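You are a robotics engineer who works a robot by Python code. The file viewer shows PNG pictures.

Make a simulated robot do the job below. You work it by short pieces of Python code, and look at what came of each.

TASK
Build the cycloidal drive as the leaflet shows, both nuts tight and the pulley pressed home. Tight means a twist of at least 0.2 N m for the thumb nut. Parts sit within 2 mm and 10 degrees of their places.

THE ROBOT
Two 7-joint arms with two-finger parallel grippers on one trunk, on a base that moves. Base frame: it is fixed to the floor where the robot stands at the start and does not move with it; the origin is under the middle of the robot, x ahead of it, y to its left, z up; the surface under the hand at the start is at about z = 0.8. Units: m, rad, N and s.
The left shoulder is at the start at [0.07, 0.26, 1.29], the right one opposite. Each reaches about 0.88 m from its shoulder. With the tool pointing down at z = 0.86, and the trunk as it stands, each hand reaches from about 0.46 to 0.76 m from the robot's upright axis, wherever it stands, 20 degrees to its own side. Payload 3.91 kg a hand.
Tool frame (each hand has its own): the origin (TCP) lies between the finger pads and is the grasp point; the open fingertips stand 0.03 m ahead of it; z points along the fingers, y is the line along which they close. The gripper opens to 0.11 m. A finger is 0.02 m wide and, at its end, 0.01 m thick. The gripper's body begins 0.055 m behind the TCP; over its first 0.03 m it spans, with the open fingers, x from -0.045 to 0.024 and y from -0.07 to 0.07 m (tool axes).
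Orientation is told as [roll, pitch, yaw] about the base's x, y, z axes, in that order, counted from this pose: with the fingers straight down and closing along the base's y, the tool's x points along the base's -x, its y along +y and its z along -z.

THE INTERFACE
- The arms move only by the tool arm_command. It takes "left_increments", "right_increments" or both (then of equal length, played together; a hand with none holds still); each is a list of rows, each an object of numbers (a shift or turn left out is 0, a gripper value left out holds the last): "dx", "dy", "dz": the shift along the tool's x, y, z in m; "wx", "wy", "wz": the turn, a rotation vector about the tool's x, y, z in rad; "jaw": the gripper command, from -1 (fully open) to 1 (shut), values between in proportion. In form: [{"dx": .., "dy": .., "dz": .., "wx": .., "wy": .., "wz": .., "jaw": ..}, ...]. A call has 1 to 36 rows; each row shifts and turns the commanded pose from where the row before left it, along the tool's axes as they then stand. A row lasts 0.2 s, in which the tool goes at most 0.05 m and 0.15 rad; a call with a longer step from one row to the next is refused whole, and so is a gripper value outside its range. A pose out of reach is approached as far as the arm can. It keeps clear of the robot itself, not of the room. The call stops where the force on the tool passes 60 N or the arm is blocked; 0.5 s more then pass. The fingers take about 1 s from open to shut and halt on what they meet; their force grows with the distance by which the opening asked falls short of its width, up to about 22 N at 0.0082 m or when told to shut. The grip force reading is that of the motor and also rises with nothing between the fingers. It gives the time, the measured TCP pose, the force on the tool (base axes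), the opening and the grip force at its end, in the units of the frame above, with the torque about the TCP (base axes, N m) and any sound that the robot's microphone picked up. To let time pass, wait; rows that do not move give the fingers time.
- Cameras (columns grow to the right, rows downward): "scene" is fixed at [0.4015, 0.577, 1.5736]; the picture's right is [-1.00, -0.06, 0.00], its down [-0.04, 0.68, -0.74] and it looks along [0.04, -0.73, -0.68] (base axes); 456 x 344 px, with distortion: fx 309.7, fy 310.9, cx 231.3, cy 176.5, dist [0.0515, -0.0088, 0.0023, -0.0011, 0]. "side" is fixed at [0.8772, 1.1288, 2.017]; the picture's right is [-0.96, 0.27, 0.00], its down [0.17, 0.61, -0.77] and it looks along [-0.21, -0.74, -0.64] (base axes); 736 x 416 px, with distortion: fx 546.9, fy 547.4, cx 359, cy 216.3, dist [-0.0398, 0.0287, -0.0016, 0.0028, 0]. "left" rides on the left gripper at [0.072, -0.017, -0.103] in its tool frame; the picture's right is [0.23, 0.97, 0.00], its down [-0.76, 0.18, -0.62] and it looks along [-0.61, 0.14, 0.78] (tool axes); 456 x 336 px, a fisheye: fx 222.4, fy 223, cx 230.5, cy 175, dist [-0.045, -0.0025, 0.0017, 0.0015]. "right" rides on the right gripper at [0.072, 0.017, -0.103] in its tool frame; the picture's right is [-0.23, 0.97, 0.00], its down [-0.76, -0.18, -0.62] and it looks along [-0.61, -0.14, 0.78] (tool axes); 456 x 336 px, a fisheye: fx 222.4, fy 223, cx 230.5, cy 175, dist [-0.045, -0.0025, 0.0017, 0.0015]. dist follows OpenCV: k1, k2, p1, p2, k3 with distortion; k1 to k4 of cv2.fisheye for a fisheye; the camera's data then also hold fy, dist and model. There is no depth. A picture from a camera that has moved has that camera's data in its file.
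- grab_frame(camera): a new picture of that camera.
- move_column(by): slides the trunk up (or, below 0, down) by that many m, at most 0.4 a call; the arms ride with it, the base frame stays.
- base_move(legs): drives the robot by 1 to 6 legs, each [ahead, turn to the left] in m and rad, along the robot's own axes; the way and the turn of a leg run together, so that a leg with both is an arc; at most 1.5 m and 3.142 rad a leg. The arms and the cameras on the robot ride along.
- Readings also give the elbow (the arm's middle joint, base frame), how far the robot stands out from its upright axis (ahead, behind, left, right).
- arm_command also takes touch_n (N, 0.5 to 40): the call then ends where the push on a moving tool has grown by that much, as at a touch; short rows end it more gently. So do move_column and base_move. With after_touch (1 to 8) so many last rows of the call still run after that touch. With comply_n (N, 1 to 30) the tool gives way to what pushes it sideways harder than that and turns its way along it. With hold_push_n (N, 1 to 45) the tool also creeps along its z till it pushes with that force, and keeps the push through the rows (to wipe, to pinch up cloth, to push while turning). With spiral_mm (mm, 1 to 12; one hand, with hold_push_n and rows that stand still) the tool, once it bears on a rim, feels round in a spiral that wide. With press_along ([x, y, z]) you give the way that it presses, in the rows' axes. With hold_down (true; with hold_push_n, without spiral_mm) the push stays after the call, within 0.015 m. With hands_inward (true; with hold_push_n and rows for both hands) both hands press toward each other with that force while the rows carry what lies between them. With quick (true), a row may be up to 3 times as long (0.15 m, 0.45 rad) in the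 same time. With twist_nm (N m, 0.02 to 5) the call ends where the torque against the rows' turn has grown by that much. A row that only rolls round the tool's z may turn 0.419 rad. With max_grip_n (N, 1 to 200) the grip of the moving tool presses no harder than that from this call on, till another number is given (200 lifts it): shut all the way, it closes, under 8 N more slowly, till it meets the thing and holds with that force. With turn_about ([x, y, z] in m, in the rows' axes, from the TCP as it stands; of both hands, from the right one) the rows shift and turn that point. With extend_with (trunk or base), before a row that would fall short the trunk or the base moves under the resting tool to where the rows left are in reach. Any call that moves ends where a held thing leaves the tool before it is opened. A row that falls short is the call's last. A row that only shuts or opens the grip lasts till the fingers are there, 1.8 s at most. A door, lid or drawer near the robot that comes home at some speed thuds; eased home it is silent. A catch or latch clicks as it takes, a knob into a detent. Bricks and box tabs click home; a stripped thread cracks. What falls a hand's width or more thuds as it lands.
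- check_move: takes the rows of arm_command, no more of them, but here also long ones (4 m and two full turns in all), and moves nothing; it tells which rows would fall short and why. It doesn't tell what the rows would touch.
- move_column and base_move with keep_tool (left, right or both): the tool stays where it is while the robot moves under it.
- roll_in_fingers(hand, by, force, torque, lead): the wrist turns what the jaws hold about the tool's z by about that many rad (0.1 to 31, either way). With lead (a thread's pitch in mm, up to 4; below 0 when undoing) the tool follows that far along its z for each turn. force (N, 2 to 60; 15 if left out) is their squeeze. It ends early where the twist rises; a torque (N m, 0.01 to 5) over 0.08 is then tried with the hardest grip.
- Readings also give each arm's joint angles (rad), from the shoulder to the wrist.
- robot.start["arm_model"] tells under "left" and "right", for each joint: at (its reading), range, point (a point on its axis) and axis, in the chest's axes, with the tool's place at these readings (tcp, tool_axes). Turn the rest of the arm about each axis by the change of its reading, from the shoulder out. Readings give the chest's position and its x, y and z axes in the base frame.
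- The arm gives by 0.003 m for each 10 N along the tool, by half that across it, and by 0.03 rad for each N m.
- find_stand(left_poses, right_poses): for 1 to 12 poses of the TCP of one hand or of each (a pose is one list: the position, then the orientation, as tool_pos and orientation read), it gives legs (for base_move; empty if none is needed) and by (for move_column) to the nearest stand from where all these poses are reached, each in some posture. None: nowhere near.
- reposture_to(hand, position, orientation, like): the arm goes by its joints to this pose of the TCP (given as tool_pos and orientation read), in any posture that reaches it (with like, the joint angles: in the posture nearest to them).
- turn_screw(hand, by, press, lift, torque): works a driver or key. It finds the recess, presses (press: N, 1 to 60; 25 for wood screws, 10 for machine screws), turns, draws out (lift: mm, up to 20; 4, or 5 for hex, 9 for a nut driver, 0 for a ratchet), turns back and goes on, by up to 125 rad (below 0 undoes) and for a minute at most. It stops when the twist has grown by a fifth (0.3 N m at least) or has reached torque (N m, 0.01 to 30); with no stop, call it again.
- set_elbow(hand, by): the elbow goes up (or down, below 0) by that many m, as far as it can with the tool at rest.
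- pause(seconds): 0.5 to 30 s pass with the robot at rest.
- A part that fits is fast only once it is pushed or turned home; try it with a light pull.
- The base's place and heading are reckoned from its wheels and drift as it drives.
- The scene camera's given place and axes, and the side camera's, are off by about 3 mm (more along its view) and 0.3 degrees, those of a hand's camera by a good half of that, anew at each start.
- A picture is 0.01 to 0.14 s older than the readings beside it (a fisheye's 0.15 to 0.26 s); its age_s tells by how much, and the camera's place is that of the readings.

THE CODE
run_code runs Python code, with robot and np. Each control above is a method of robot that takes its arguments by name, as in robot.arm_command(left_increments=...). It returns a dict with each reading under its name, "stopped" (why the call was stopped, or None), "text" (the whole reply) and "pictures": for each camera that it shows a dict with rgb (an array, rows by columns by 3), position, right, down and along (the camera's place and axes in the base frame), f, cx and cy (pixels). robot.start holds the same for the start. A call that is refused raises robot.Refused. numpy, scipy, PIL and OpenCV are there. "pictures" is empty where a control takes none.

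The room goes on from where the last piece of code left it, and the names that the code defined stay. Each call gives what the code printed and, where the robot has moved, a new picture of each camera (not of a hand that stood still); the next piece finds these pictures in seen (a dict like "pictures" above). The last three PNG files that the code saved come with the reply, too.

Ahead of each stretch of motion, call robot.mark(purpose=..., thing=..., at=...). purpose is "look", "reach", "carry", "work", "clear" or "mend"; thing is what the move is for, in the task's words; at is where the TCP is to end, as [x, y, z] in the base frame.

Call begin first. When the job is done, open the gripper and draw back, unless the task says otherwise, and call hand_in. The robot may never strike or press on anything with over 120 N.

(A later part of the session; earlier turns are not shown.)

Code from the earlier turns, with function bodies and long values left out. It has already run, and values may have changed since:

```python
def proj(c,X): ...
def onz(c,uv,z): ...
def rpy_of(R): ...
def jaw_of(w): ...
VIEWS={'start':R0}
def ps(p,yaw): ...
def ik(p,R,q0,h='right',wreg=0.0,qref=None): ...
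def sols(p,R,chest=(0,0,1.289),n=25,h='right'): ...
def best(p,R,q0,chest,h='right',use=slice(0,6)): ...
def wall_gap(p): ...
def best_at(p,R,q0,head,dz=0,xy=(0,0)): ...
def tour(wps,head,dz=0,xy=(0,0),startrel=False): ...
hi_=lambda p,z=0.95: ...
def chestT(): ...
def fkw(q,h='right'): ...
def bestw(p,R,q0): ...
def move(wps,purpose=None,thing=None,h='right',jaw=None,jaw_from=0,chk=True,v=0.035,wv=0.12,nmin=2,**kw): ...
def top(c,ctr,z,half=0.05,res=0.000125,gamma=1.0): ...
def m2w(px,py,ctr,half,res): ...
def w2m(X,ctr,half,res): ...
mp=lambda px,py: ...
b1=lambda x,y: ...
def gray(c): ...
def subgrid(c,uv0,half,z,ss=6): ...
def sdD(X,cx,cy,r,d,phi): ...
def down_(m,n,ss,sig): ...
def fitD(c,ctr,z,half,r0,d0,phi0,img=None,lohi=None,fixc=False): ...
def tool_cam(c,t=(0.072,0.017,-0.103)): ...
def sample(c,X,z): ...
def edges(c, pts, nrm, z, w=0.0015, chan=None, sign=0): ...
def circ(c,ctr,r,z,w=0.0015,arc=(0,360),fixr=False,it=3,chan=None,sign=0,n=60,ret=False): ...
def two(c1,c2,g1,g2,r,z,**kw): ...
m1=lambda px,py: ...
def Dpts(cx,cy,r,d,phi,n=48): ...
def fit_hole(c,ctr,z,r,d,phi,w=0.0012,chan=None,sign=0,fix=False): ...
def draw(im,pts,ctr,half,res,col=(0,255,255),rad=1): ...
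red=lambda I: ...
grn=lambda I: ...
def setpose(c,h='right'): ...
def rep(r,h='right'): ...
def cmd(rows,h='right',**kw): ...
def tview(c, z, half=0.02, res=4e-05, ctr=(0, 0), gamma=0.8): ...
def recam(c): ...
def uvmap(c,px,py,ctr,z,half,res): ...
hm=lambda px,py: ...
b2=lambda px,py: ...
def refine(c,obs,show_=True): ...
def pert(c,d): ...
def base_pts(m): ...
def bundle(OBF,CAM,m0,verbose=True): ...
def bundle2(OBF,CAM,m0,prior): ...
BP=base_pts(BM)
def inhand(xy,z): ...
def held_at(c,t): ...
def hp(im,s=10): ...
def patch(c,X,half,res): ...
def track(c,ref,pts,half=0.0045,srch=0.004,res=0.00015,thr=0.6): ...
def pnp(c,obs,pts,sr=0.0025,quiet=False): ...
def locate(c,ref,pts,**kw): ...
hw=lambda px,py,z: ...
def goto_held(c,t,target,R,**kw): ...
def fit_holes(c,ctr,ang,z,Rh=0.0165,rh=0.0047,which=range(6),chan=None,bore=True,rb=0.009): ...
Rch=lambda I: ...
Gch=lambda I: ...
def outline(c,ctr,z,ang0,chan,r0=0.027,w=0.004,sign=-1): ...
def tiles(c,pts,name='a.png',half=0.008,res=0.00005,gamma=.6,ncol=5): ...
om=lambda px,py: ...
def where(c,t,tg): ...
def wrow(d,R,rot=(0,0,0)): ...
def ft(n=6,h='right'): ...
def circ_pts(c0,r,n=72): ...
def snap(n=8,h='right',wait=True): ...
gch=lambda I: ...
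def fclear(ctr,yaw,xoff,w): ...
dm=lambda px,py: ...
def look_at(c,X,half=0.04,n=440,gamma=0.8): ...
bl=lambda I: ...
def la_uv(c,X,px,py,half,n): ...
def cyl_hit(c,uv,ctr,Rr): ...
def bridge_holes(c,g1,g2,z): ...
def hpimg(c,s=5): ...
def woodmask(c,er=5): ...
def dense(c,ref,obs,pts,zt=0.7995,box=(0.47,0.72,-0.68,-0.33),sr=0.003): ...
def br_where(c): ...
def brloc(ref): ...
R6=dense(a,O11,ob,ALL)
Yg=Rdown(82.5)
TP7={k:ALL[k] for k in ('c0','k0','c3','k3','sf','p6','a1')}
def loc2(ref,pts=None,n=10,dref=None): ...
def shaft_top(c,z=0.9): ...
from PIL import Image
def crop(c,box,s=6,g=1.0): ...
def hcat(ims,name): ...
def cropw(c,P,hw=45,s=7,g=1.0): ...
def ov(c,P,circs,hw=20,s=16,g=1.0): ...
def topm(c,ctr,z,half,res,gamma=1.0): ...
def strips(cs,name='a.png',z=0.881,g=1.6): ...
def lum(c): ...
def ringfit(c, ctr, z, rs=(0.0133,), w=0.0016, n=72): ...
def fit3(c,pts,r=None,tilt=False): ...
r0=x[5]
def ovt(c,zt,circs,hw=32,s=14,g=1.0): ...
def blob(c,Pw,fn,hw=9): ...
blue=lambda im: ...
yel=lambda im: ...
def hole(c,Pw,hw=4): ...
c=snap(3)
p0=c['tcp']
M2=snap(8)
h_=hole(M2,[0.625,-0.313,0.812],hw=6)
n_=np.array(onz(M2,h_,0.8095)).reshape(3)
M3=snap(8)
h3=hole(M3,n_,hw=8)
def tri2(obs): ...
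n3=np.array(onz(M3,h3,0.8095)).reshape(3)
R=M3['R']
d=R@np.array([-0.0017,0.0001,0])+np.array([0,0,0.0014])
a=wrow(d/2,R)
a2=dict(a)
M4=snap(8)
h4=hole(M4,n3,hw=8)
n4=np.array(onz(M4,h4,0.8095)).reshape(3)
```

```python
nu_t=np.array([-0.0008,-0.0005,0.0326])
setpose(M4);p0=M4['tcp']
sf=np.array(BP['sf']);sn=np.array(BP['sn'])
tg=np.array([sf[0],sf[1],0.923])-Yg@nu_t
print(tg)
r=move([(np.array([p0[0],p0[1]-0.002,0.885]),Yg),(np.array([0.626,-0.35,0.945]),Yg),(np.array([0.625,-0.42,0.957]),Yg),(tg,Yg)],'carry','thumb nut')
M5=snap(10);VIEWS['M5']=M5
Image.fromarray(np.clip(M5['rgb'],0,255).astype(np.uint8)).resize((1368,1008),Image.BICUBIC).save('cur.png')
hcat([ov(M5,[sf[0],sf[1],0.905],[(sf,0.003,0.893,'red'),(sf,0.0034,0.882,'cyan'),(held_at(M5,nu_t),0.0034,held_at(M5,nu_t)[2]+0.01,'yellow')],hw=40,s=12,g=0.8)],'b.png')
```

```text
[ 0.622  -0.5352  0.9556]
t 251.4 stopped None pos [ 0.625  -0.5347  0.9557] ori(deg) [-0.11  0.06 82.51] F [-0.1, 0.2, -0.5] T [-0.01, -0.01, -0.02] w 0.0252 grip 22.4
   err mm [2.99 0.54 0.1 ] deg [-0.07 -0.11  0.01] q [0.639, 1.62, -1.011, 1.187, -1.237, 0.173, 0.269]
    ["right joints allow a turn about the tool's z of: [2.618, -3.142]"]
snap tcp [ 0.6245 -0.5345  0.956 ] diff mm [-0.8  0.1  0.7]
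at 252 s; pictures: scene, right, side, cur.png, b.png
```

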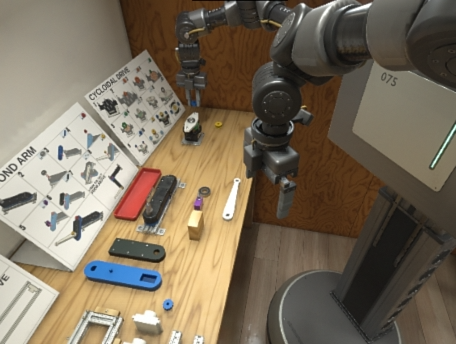

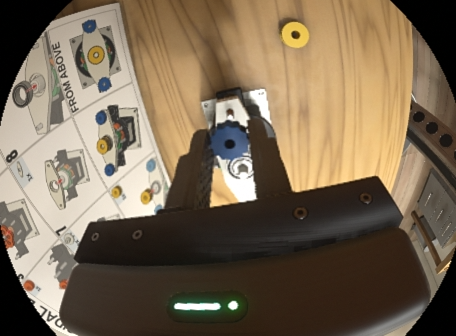

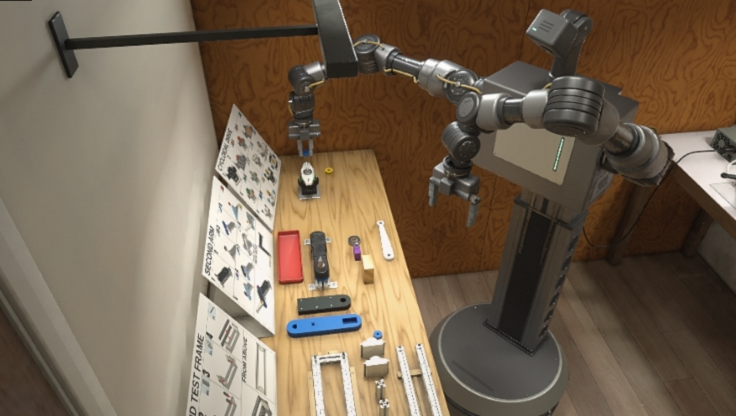

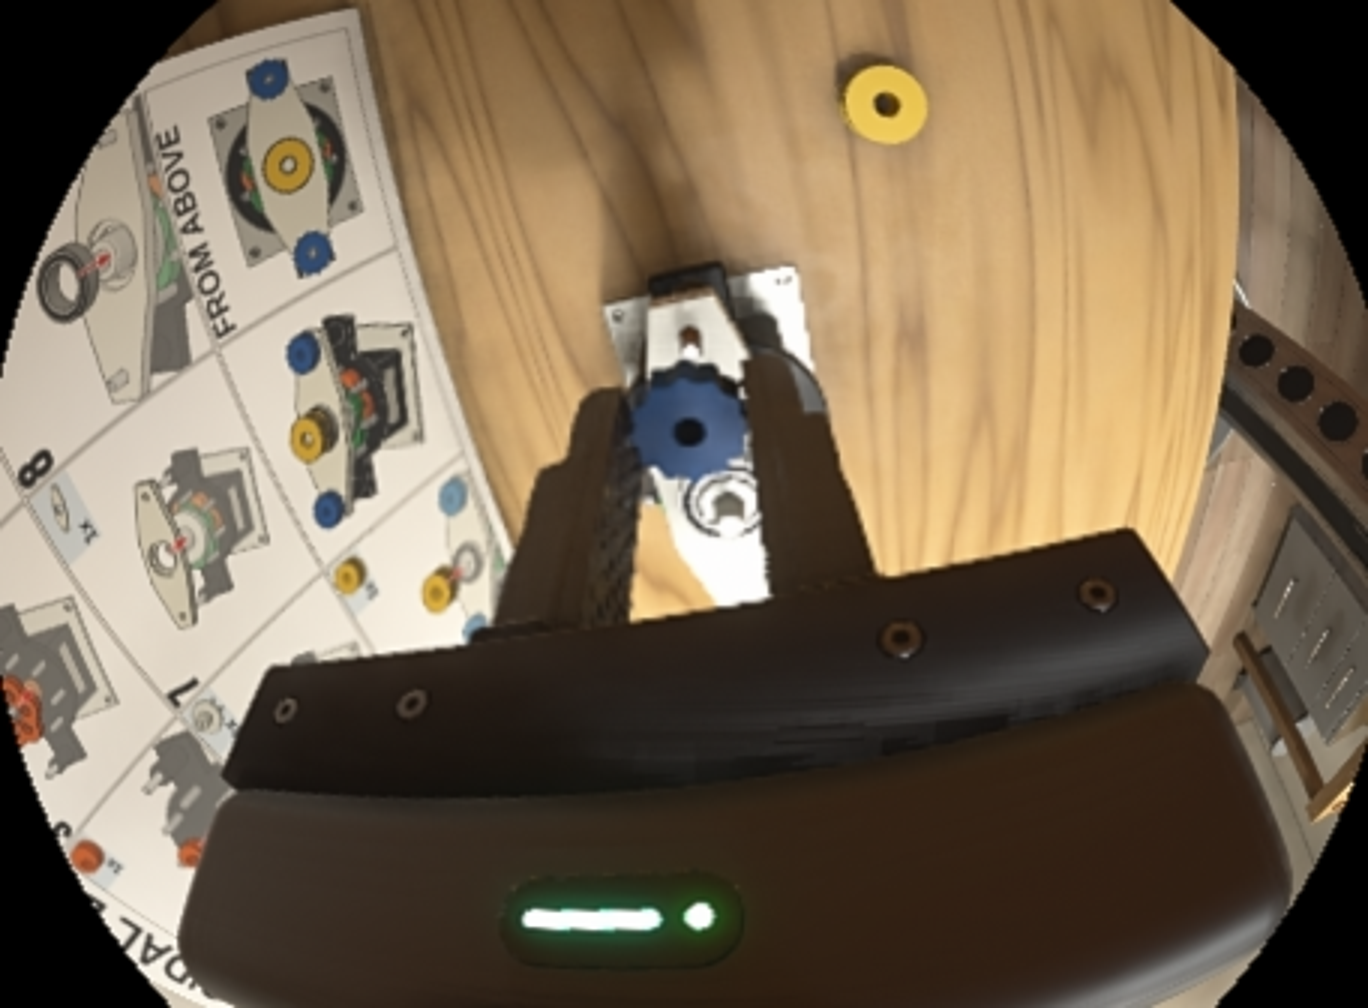

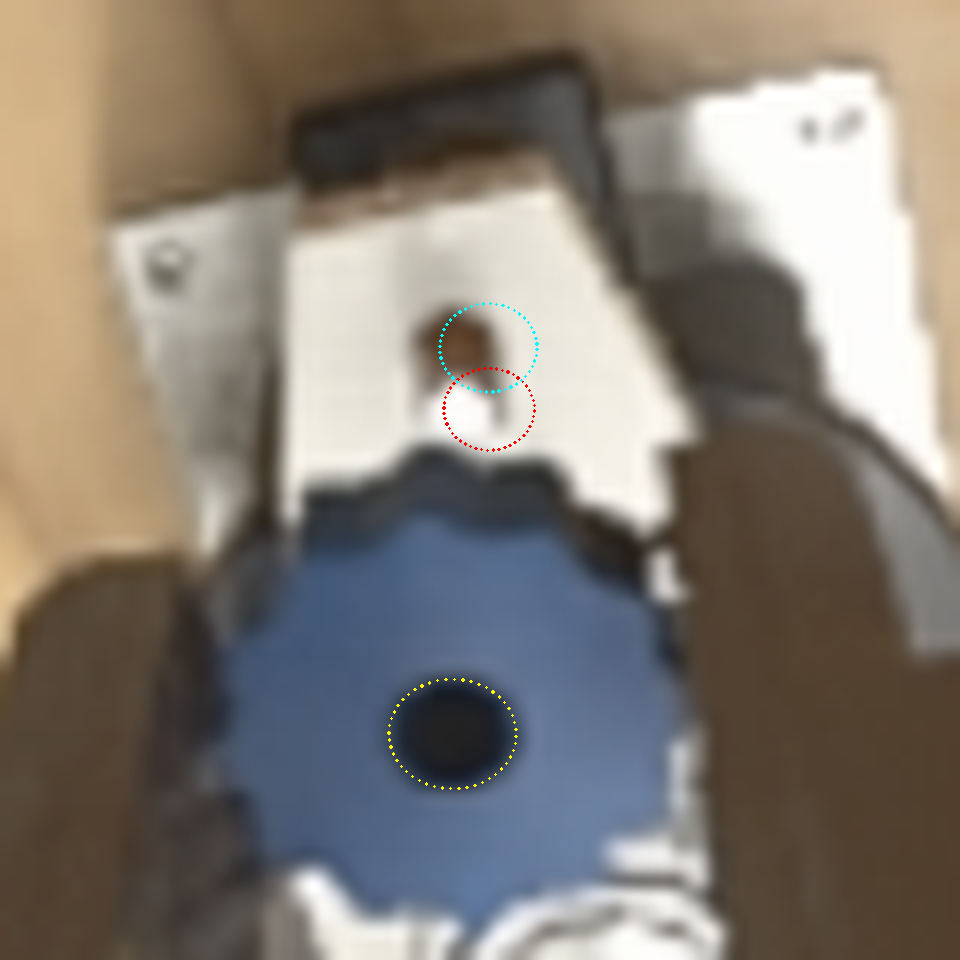

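```python
def px_from_ov(c,Pw,X,Y,hw,s):
    uv=np.array(proj(c,np.array([Pw]))).reshape(-1,2)[0]
    u,v=int(round(uv[0])),int(round(uv[1]))
    u=min(max(u,hw),c['rgb'].shape[1]-hw);v=min(max(v,hw),c['rgb'].shape[0]-hw)
    return np.array([X/s-0.5+u-hw,Y/s-0.5+v-hw])
a=px_from_ov(M5,[sf[0],sf[1],0.905],464,412,40,12);b_=px_from_ov(M5,[sf[0],sf[1],0.905],458,347,40,12)
for z in (0.893,0.895): print('top',z,onz(M5,a,z))
for z in (0.881,0.884): print('base',z,onz(M5,b_,z))
print('nut',held_at(M5,nu_t),np.degrees(rpy_of(M5['R'])))
print(TP7 if 'TP7' in globals() else None)
pts={k:TP7[k] for k in ('c0','k0','c3','k3','sf') if k in TP7}
try:
    M5f=loc2(R6,pts=pts,dref=R6);print(M5f['tcp'],np.degrees(rpy_of(M5f['R'])),held_at(M5f,nu_t))
    for z in (0.893,0.895): print('top',z,onz(M5f,a,z))
    for z in (0.881,0.884): print('base',z,onz(M5f,b_,z))
    hcat([ov(M5f,[sf[0],sf[1],0.895],[(sf,0.003,0.893,'red'),(sf,0.0034,0.882,'cyan')],hw=14,s=30,g=2.5)],'b.png')
except Exception as e: print('ERR',e)
```

```text
top 0.893 [[ 0.6242 -0.5349  0.893 ]]
top 0.895 [[ 0.6239 -0.5357  0.895 ]]
base 0.881 [[ 0.6247 -0.535   0.881 ]]
base 0.884 [[ 0.6243 -0.5361  0.884 ]]
nut [ 0.6251 -0.5338  0.9234] [-0.0409  0.0677 82.4872]
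{'c0': array([ 0.591 , -0.5139,  0.8027]), 'k0': array([ 0.5853, -0.5189,  0.8025]), 'c3': array([ 0.6585, -0.5228,  0.8027]), 'k3': array([ 0.6635, -0.5289,  0.8025]), 'sf': array([ 0.6226, -0.5345,  0.893 ]), 'p6': array([ 0.6043, -0.4953,  0.8699]), 'a1': array([ 0.6109, -0.5416,  0.849 ])}
snap tcp [ 0.6245 -0.5343  0.956 ] diff mm [-0.8  0.3  0.8]
dense n 5239 corr 0.84 shift [-0.06 -2.07  0.03] [ 1.09 -0.19 -0.32] {'c0': 1.2, 'k0': 0.7, 'c3': 0.9, 'k3': 0.3}
[ 0.6224 -0.5355  0.9548] [-0.066  -1.1105 82.1755] [ 0.6231 -0.5341  0.9222]
top 0.893 [[ 0.6221 -0.5351  0.893 ]]
top 0.895 [[ 0.6218 -0.5359  0.895 ]]
base 0.881 [[ 0.6227 -0.5348  0.881 ]]
base 0.884 [[ 0.6222 -0.536   0.884 ]]
at 252 s; pictures: scene, side, b.png
```

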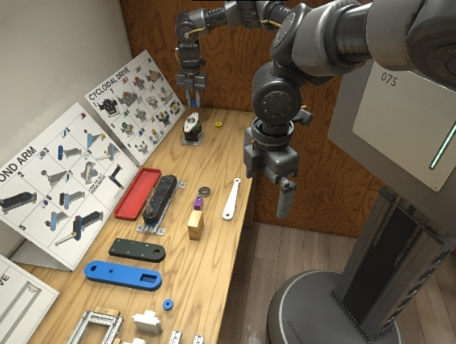

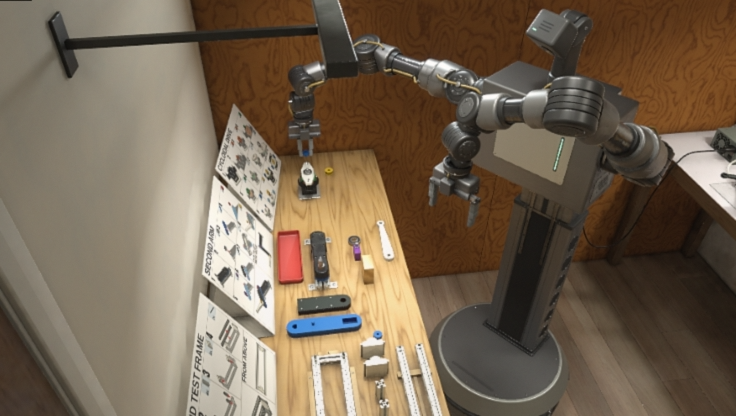

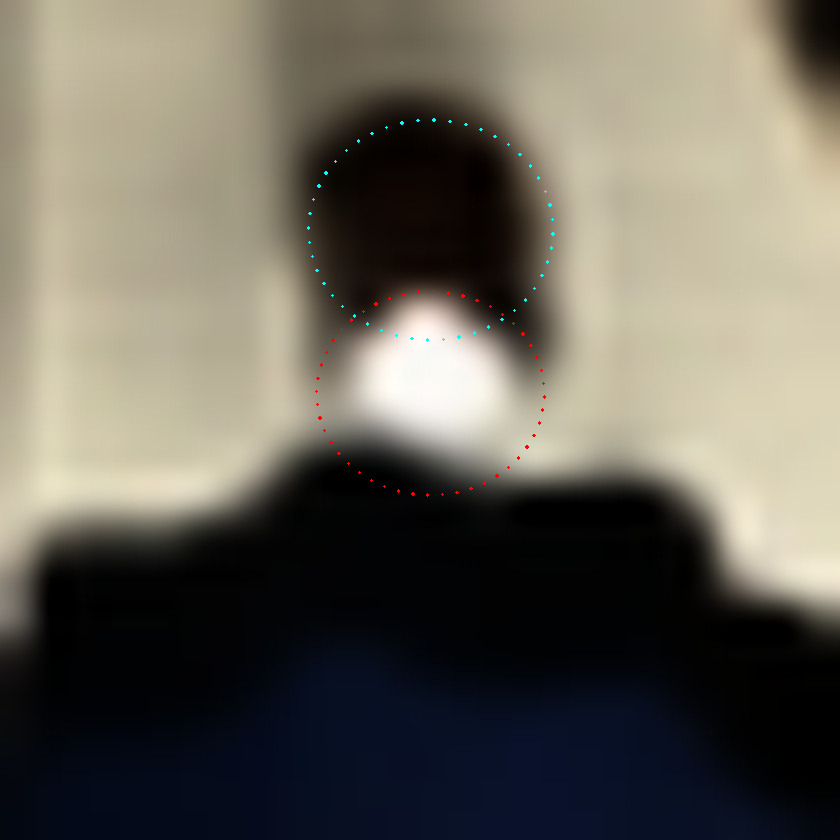

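```python
setpose(M5)
tg=M5['tcp']+np.array([-0.0009,-0.0010,-0.0255])
r=move([(M5['tcp']+np.array([-0.0009,-0.0010,-0.012]),Yg),(tg,Yg)],'carry','thumb nut',v=0.015)
M6=snap(10);VIEWS['M6']=M6
print(held_at(M6,nu_t))
# reference points on the bridge's far end, from M5f
e1=np.array(onz(M5f,px_from_ov(M5,[sf[0],sf[1],0.905],296,238,40,12),0.882)).reshape(3)
e2=np.array(onz(M5f,px_from_ov(M5,[sf[0],sf[1],0.905],550,188,40,12),0.882)).reshape(3)
print(e1,e2)
pts8={k:TP7[k] for k in ('c0','k0','c3','k3')};pts8.update(e1=e1,e2=e2)
try:
    M6f=loc2(M5f,pts=pts8,dref=M5f);print(M6f['tcp'],np.degrees(rpy_of(M6f['R'])),held_at(M6f,nu_t))
except Exception as e: print('ERR',e);M6f=M6
hcat([ov(M6f,[sf[0],sf[1],0.895],[(sf,0.003,0.893,'red'),(sf,0.0034,0.882,'cyan'),(e1,0.0003,0.882,'red'),(e2,0.0003,0.882,'red')],hw=45,s=11,g=0.8)],'b.png')
```

```text
t 253.6 stopped None pos [ 0.6228 -0.5363  0.9294] ori(deg) [ 0.    0.06 82.51] F [-0.4, 0.3, 0.2] T [-0.01, 0.03, 0.01] w 0.0252 grip 21.6
   err mm [-0.81 -0.76 -1.06] deg [-0.06  0.01  0.01] q [0.6, 1.592, -1.054, 1.168, -1.155, 0.188, 0.279]
    ["right joints allow a turn about the tool's z of: [2.618, -3.142]"]
snap tcp [ 0.6218 -0.5364  0.93  ] diff mm [-2.1 -0.3  0.6]
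[ 0.6224 -0.5356  0.8974]
[ 0.6298 -0.547   0.882 ] [ 0.6124 -0.5442  0.882 ]
snap tcp [ 0.6218 -0.5365  0.93  ] diff mm [-2.1 -0.4  0.6]
dense n 6136 corr 0.95 shift [ 0.01 -1.51  0.2 ] [ 1.18 -0.11 -0.45] {'k0': 0.7, 'c3': 0.9, 'k3': 0.8, 'e2': 0.5}
[ 0.6218 -0.5364  0.9288] [ 0.0588 -1.2961 82.0594] [ 0.6224 -0.535   0.8962]
at 255 s; pictures: scene, right, side, b.png
```

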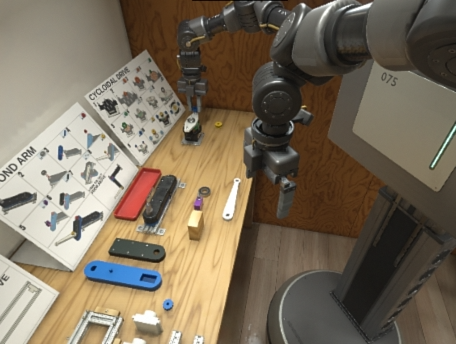

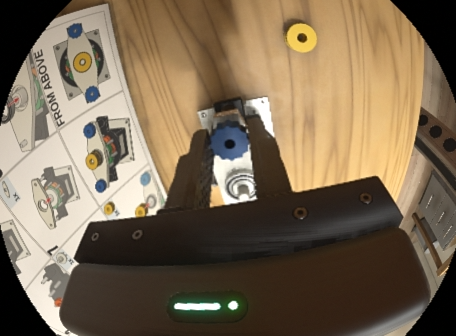

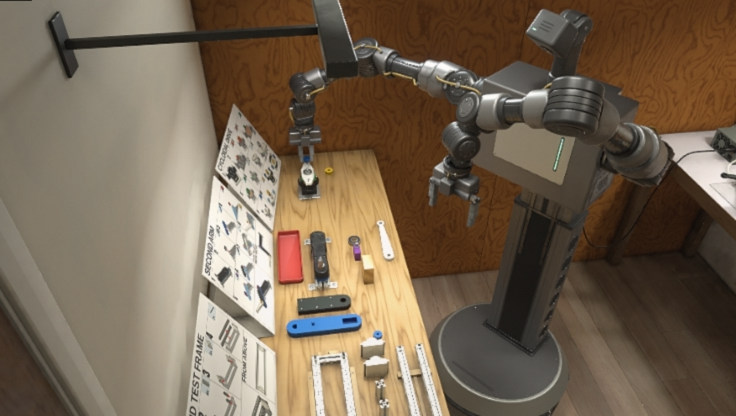

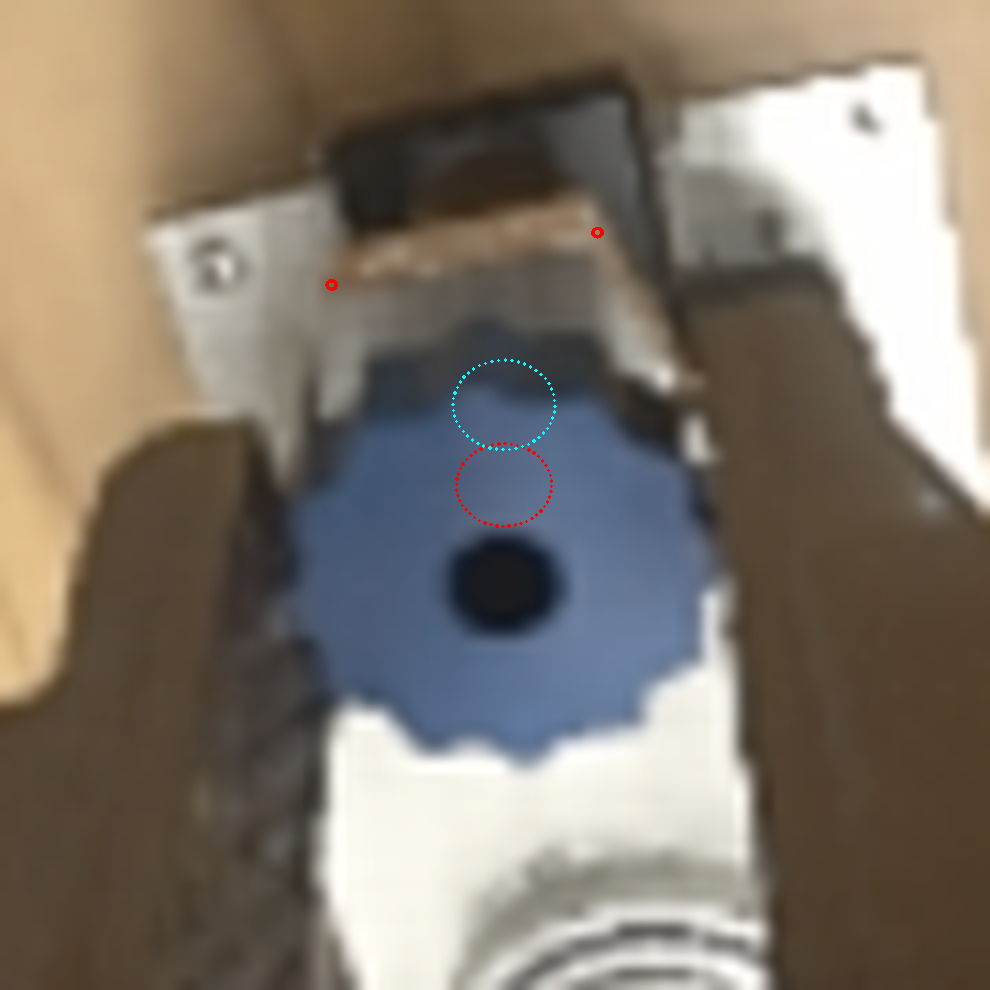

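```python
R=M6['R']
robot.mark(purpose='carry',thing='thumb nut',at=[0.6226,-0.536,0.925])
rows=[wrow(np.array([0,0.0003,-0.001]),R)]+[wrow(np.array([0,0,-0.001]),R) for i in range(8)]
r=cmd(rows,touch_n=3)
ft(8)
M7f=loc2(M6f,pts=pts8,dref=M5f);print(M7f['tcp'],np.degrees(rpy_of(M7f['R'])),held_at(M7f,nu_t))
hcat([ov(M7f,[sf[0],sf[1],0.895],[(sf,0.003,0.893,'red'),(sf,0.0034,0.882,'cyan'),(e1,0.0003,0.882,'red'),(e2,0.0003,0.882,'red')],hw=45,s=11,g=0.8)],'b.png')
```

```text
t 256.0 stopped stopped in row 4 (right hand): the force on the tool changed by as much as was asked; the commanded pose now lies on the row's line, as far along as the tool got pos [ 0.6223 -0.5361  0.9281] ori(deg) [ 0.    0.06 82.51] F [0.6, 0.7, 1.1] T [-0.01, -0.02, -0.01] w 0.0252 grip 21.9
    ["right joints allow a turn about the tool's z of: [2.618, -3.142]", "stopped in row 4 (right hand): the force on the tool changed by as much as was asked; the commanded pose now lies on the row's line, as far along as the tool got"]
F [-0.4625  0.225   1.075 ] T [ 0.015   0.0075 -0.0025] +- [0.0068 0.0063 0.0081]
snap tcp [ 0.6224 -0.5363  0.928 ] diff mm [-0.  -0.3 -0.2]
dense n 6117 corr 0.9 shift [ 0.12 -0.63  0.15] [ 0.62 -0.07 -0.13] {'c0': 1.0, 'k0': 0.8, 'c3': 0.7, 'k3': 0.8, 'e1': 0.3, 'e2': 0.3}
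[ 0.622  -0.5371  0.928 ] [ 0.1098 -2.0006 81.8514] [ 0.6227 -0.5353  0.8954]
at 261 s; pictures: scene, side, b.png
```

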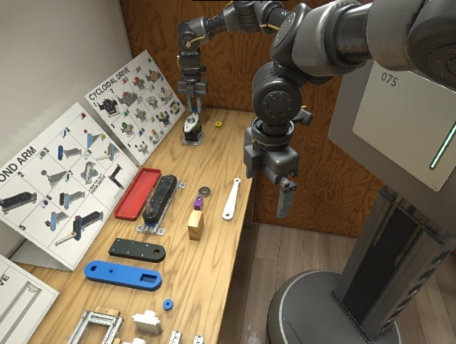

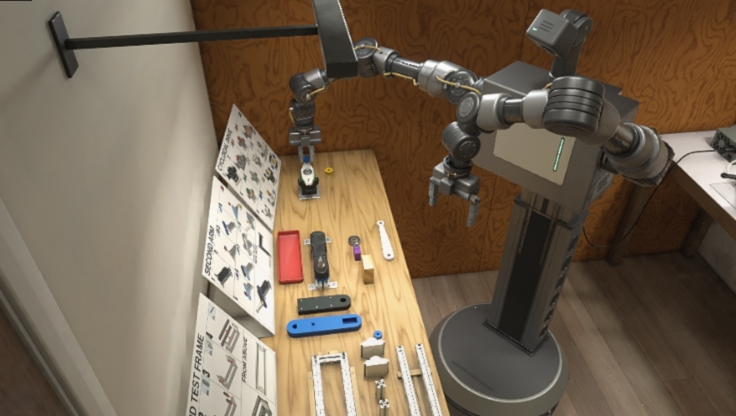

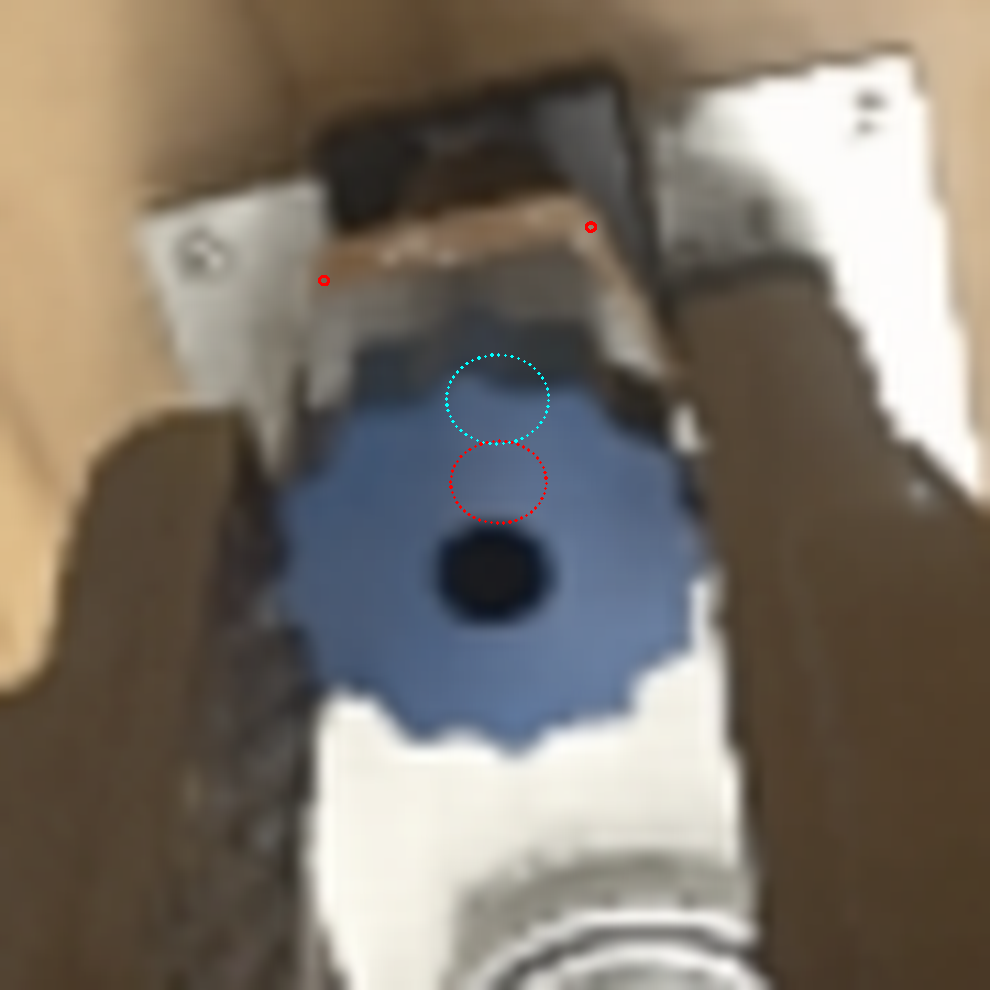

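```python
robot.mark(purpose='work',thing='thumb nut',at=[0.6224,-0.5358,0.9275])
rows=[{'wz':0.0}]*2+[{'wz':0.3}]*8+[{'wz':0.0}]*2
r=cmd(rows,hold_push_n=4,turn_about=[-0.0006,0,0.0326])
print(r['text'][:300])
ft(8)
M8=snap(10);VIEWS['M8']=M8
print(held_at(M8,nu_t))
h8=hole(M8,held_at(M8,nu_t)+np.array([0,0,0.01]),hw=8);print(h8,h4)
Image.fromarray(np.clip(M8['rgb'],0,255).astype(np.uint8)).resize((1368,1008),Image.BICUBIC).save('cur.png')
```

```text
t 263.3 stopped None pos [ 0.6219 -0.5336  0.9292] ori(deg) [ -0.06  -0.11 -55.  ] F [-0.7, 1.0, 3.9] T [0.02, 0.02, 0.03] w 0.0252 grip 22.0
    ['right_mean force: [0.23, 0.18, 3.96]', "right joints allow a turn about the tool's z of: [0.175, -5.585]"]
time_s: 263.3
left_tool_pos: [0.3602, 0.1408, 1.1523]
left_orientation: [0.0, 0.002, 0.527]
left_ft_force: [0.1, -0.3, 0.3]
left_mean force: [-0.35, 0.1, -0.25]
left_torque: [0.0, -0.06, 0.0]
left_width: 0.1101
left_finger_force: 0.1
left_joint angles: [2.241, -0.162, -1.876, 1.871, -0.965, 0.511, -
F [-0.0875 -0.2125  2.8375] T [-0.005   0.0013  0.01  ] +- [0.0053 0.0057 0.0043]
snap tcp [ 0.6219 -0.5342  0.9293] diff mm [-0.2 -0.9  0.1]
[ 0.622  -0.5351  0.8967]
[229.8875 143.4958] [229.2528 143.7021]
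at 268 s; pictures: scene, right, side, cur.png
```

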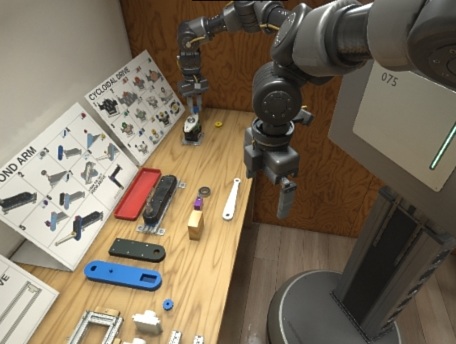

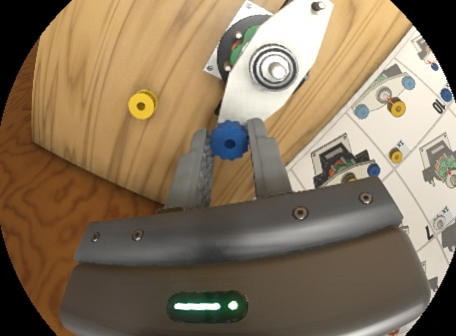

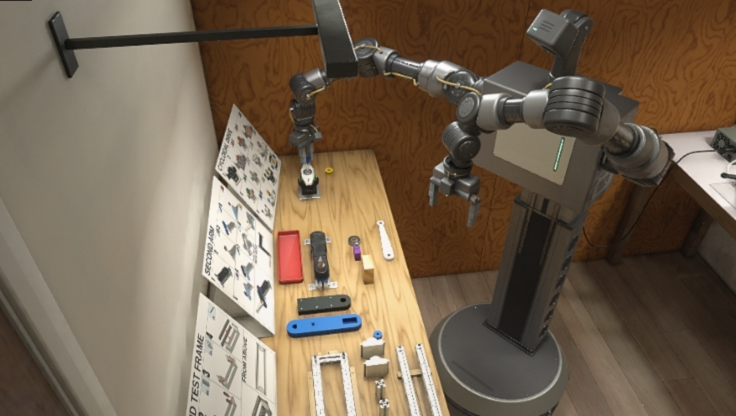

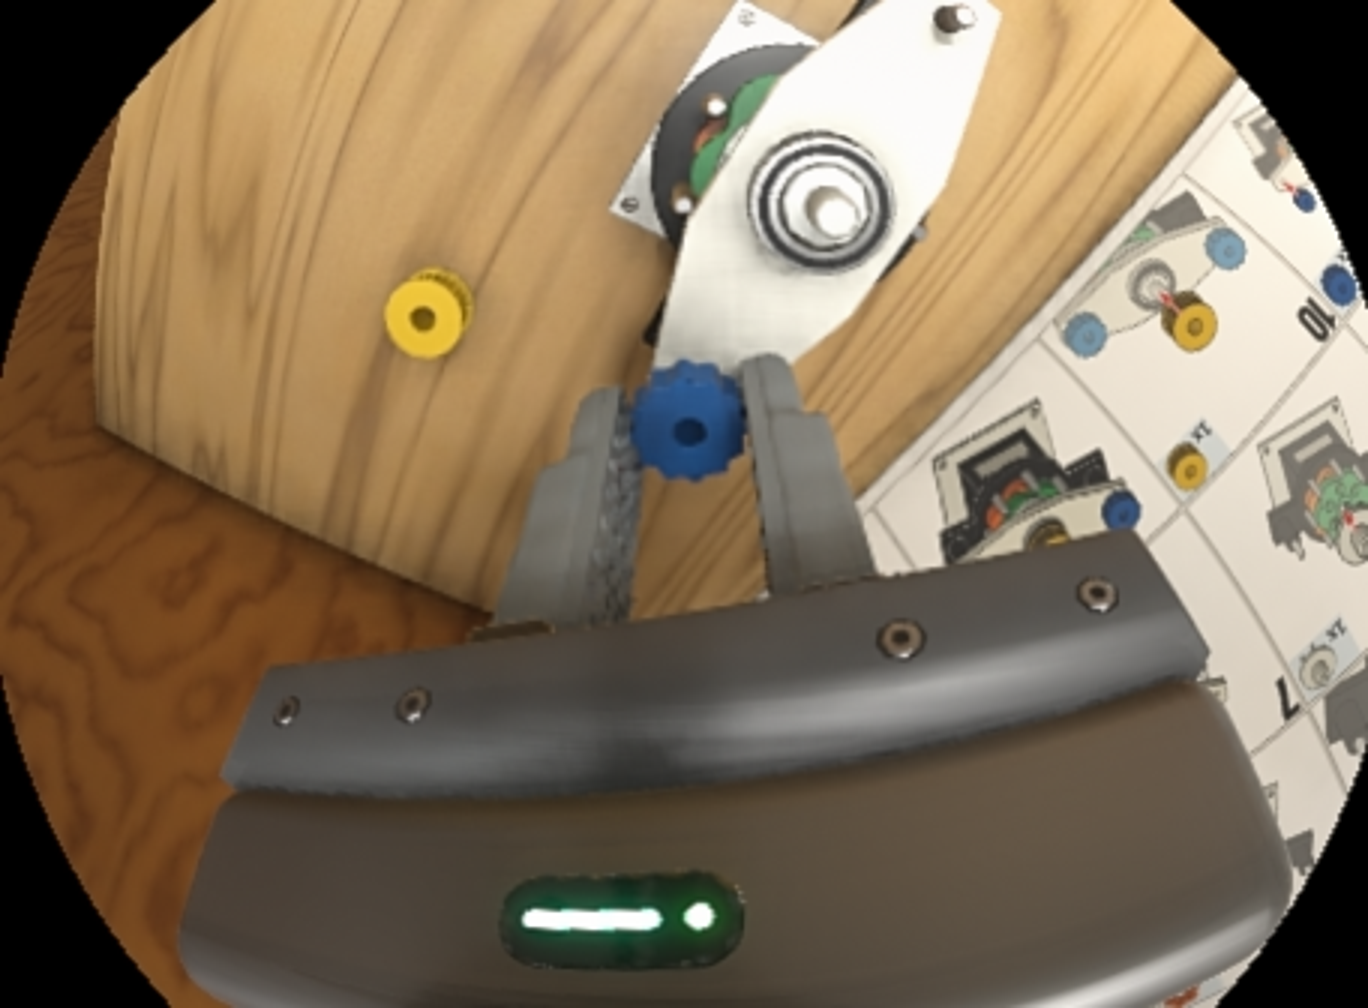

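```python
pts=ringfit(M8,(0.6300,-0.4795),0.888);x,e=fit3(M8,pts,r=r0);pts=ringfit(M8,x,x[2]);x,e=fit3(M8,pts,r=r0);print('bearing',x,e)
im=Image.fromarray(np.asarray(top(M8,(0.63,-0.485),0.883,0.075,0.00015,1.6)).astype(np.uint8));im.save('a.png')
hcat([ov(M8,[sn[0],sn[1],0.89],[(sn,0.003,0.894,'red'),(sn,0.0034,0.883,'cyan')],hw=16,s=25,g=1.5),ov(M8,[x[0],x[1],0.89],[(x,0.016,x[2],'red'),(x,0.0165,0.883,'cyan')],hw=32,s=13,g=1.2)],'b.png')
```

```text
bearing [ 0.63   -0.4803  0.8924  0.      0.      0.0133] 0.8514059959646643
at 268 s; pictures: a.png, b.png
```

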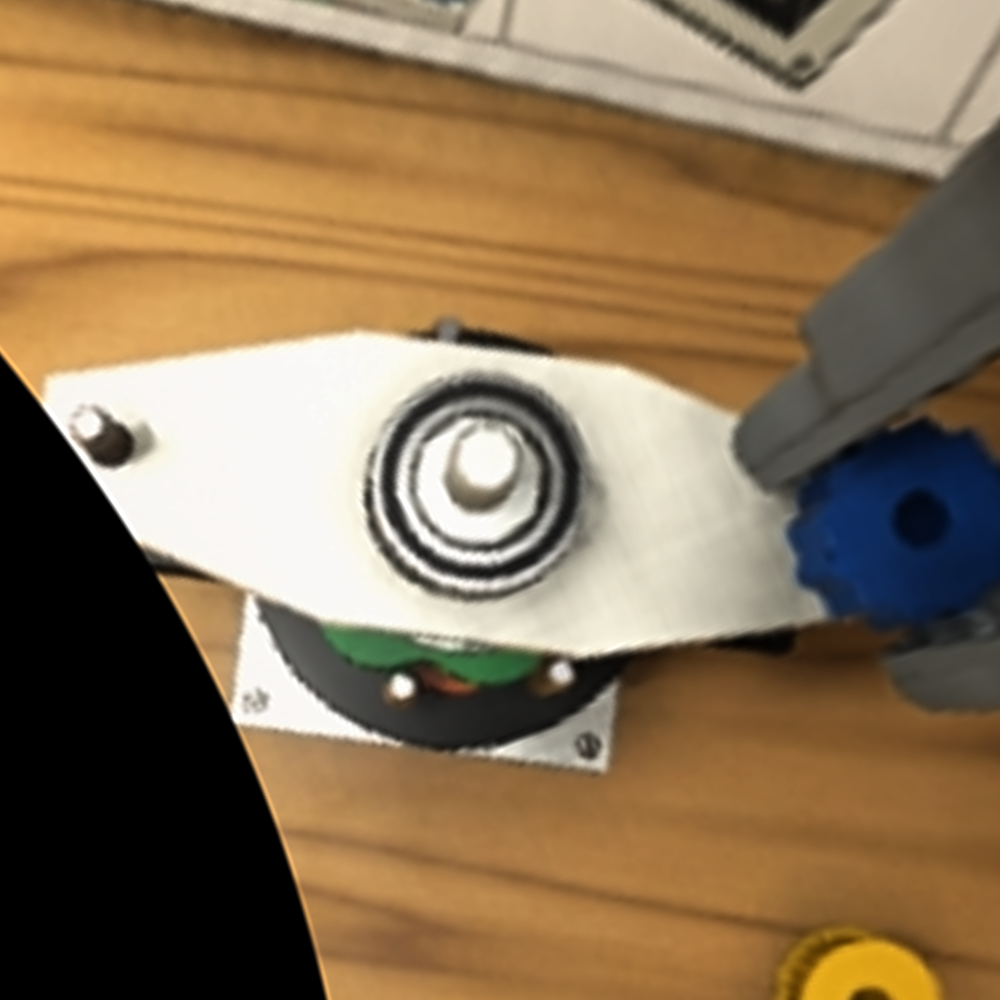

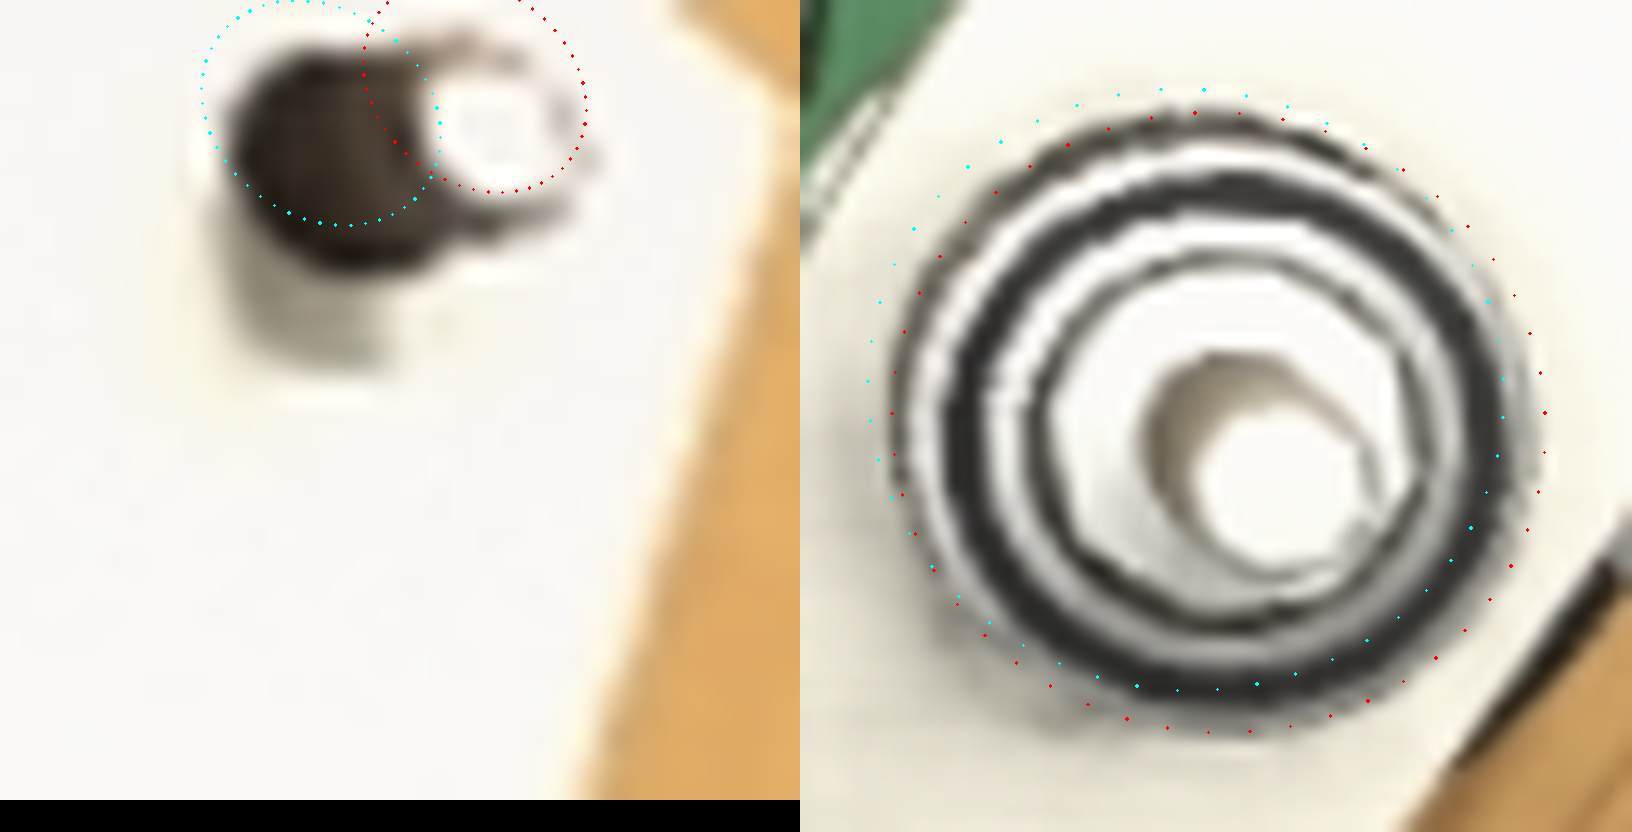

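```python
robot.mark(purpose='work',thing='thumb nut',at=[0.6219,-0.5338,0.9305])
r=cmd([{'dz':-0.0009}]*2+[{'dz':0.0}]*3)
print(r['text'][r['text'].find('right_tool_pos'):][:300])
```

```text
t 268.9 stopped None pos [ 0.6208 -0.5334  0.9296] ori(deg) [  0.    -0.06 -55.06] F [0.4, -0.2, -0.8] T [0.0, -0.02, 0.0] w 0.0252 grip 21.6
    ['right_mean force: [-0.04, 0.44, 0.14]', "right joints allow a turn about the tool's z of: [0.175, -5.585]"]
right_tool_pos: [0.6208, -0.5334, 0.9296]
right_orientation: [0.0, -0.001, -0.961]
right_ft_force: [0.4, -0.2, -0.8]
right_mean force: [-0.04, 0.44, 0.14]
right_torque: [0.0, -0.02, 0.0]
right_width: 0.0252
right_finger_force: 21.6
right_joint angles: [0.578, 1.597, -1.038, 1.185, -1.148, 0.187, 2.6
at 269 s; pictures: scene, side
```

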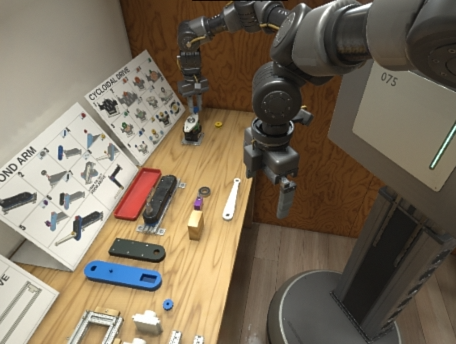

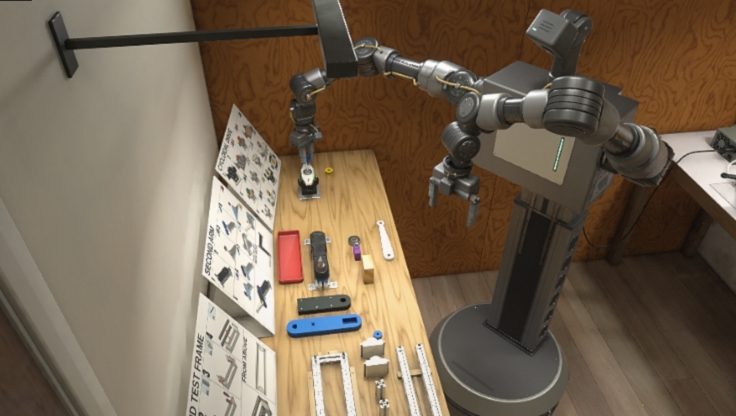

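```python
ft(8)
M9=snap(12);VIEWS['M9']=M9
import cv2
def shift_at(c0,c1,uv,hw=12):
    a=lum(c0).astype(np.float32);b=lum(c1).astype(np.float32)
    p=np.array([[uv]],np.float32)
    q,st,er=cv2.calcOpticalFlowPyrLK(np.clip(a,0,255).astype(np.uint8),np.clip(b,0,255).astype(np.uint8),p,None,winSize=(2*hw+1,2*hw+1),maxLevel=1,criteria=(3,50,0.001))
    return q[0,0]-p[0,0]
feat={'bearing':((274,68),0.889,22),'stud':((318,8),0.888,7),'pulley':((142,104),0.812,16),'screw':((210,68),0.803,6),'pin':((228,67),0.87,5),'nut':((230,143),0.907,8)}
for k,(uv,z,hw) in feat.items():
    s=shift_at(M8,M9,uv,hw);print(k,s,np.round((np.array(onz(M8,np.array(uv)+s,z))-np.array(onz(M8,np.array(uv),z)))*1000,2))
print(M9['tcp']-M8['tcp'])
```

```text
F [ 0.1125  0.25   -0.075 ] T [-0.0012  0.0112  0.0012] +- [0.0041 0.0051 0.0048]
snap tcp [ 0.6202 -0.5336  0.9289] diff mm [-1.2 -0.7 -1.3]
bearing [0.4889 1.2953] [[ 0.66 -0.66  0.  ]]
stud [0.3556 1.3922] [[ 0.62 -0.8   0.  ]]
pulley [0.6314 0.5381] [[ 0.87 -0.42  0.  ]]
screw [0.724  0.7276] [[ 0.97 -0.49  0.  ]]
pin [0.836  1.2307] [[ 0.9  -0.66  0.  ]]
nut [ 0.0308 -0.0332] [[0.01 0.03 0.  ]]
[-0.0017  0.0005 -0.0003]
at 274 s; pictures: scene, side
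```

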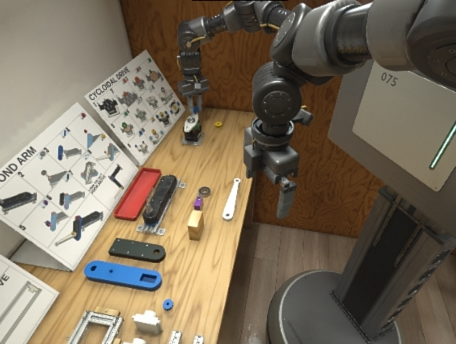

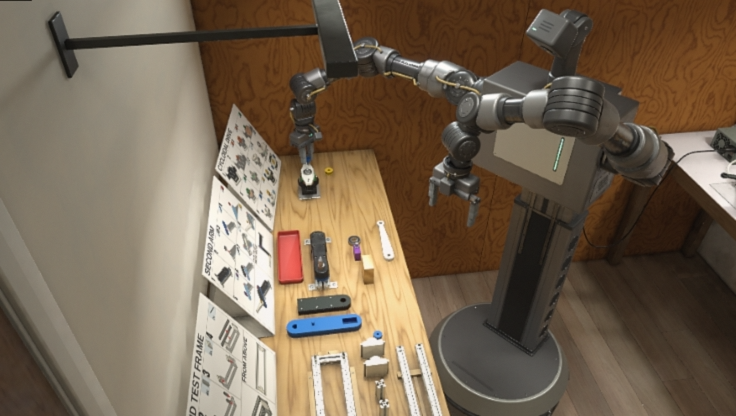

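```python
R=M9['R']
robot.mark(purpose='work',thing='thumb nut',at=[0.6225,-0.5345,0.928])
r=cmd([wrow(np.array([0.00085,-0.0005,0]),R)]*2)
r=cmd([{'dz':0.0}]*3,hold_push_n=6,spiral_mm=2.5)
print(r['text'][-600:])
ft(8)
M10=snap(12);VIEWS['M10']=M10
for k,(uv,z,hw) in feat.items():
    s=shift_at(M8,M10,uv,hw);print(k,s,np.round((np.array(onz(M8,np.array(uv)+s,z))-np.array(onz(M8,np.array(uv),z)))*1000,2))
print(M10['tcp']-M8['tcp'])
```

```text
t 274.2 stopped None pos [ 0.6236 -0.5361  0.9291] ori(deg) [ -0.11   0.   -55.18] F [0.6, -0.9, 0.2] T [-0.04, 0.01, -0.02] w 0.0252 grip 21.9
    ["right joints allow a turn about the tool's z of: [0.349, -5.585]"]
t 288.1 stopped stopped in row 3 (right hand): it sank and bears again, or is held from two sides; the commanded pose is now the measured one pos [ 0.6248 -0.5353  0.9211] ori(deg) [ -0.46   0.11 -53.4 ] F [-4.8, -2.6, 0.7] T [0.03, -0.02, -0.01] w 0.0244 grip 22.0
    ['right_mean force: [0.75, -0.37, 4.58]', "right joints allow a turn about the tool's z of: [0.349, -5.585]", 'the right tool went since the first touch: [0.0002, 0.0001, -0.0007]', 'stopped in row 3 (right hand): it sank and bears again, or is held from two sides; the commanded pose is now the measured one']
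, 1.564, -1.011, 1.126, -1.166, 0.183, 2.628]
right_elbow: [0.4082, -0.5006, 1.271]
right joints allow a turn about the tool's z of: [0.349, -5.585]
the right tool went since the first touch: [0.0002, 0.0001, -0.0007]
trunk travel left (down, up): [-0.799, 0.141]
robot x, y, heading: [0.0001, 0.0, 0.531]
stands out: [0.44, 0.284, 0.326, 0.828]
chest position: [0.0006, 0.0005, 1.2885]
chest axes: [[0.8635, 0.5043, 0.0], [-0.5043, 0.8635, -0.0003], [-0.0002, 0.0003, 1.0]]
stopped in row 3 (right hand): it sank and bears again, or is held from two sides; the commanded pose is now the measured one
F [-2.725  -1.5875  0.675 ] T [-0.025   0.0387  0.0262] +- [0.0047 0.0099 0.0064]
snap tcp [ 0.6236 -0.535   0.9215] diff mm [-2.5  0.7  1. ]
bearing [2.1929 0.4589] [[1.42 0.35 0.  ]]
stud [ 6.4766 -0.3225] [[3.7  2.94 0.  ]]
pulley [-3.3676 -1.2091] [[-4.25  0.29  0.  ]]
screw [-0.3466 -0.6468] [[-0.58  0.54  0.  ]]
pin [ 0.1385 -0.1814] [[0.04 0.17 0.  ]]
nut [-0.0196  0.9167] [[ 0.24 -0.64  0.  ]]
[ 0.0017 -0.0008 -0.0078]
at 293 s; pictures: scene, right, side
```

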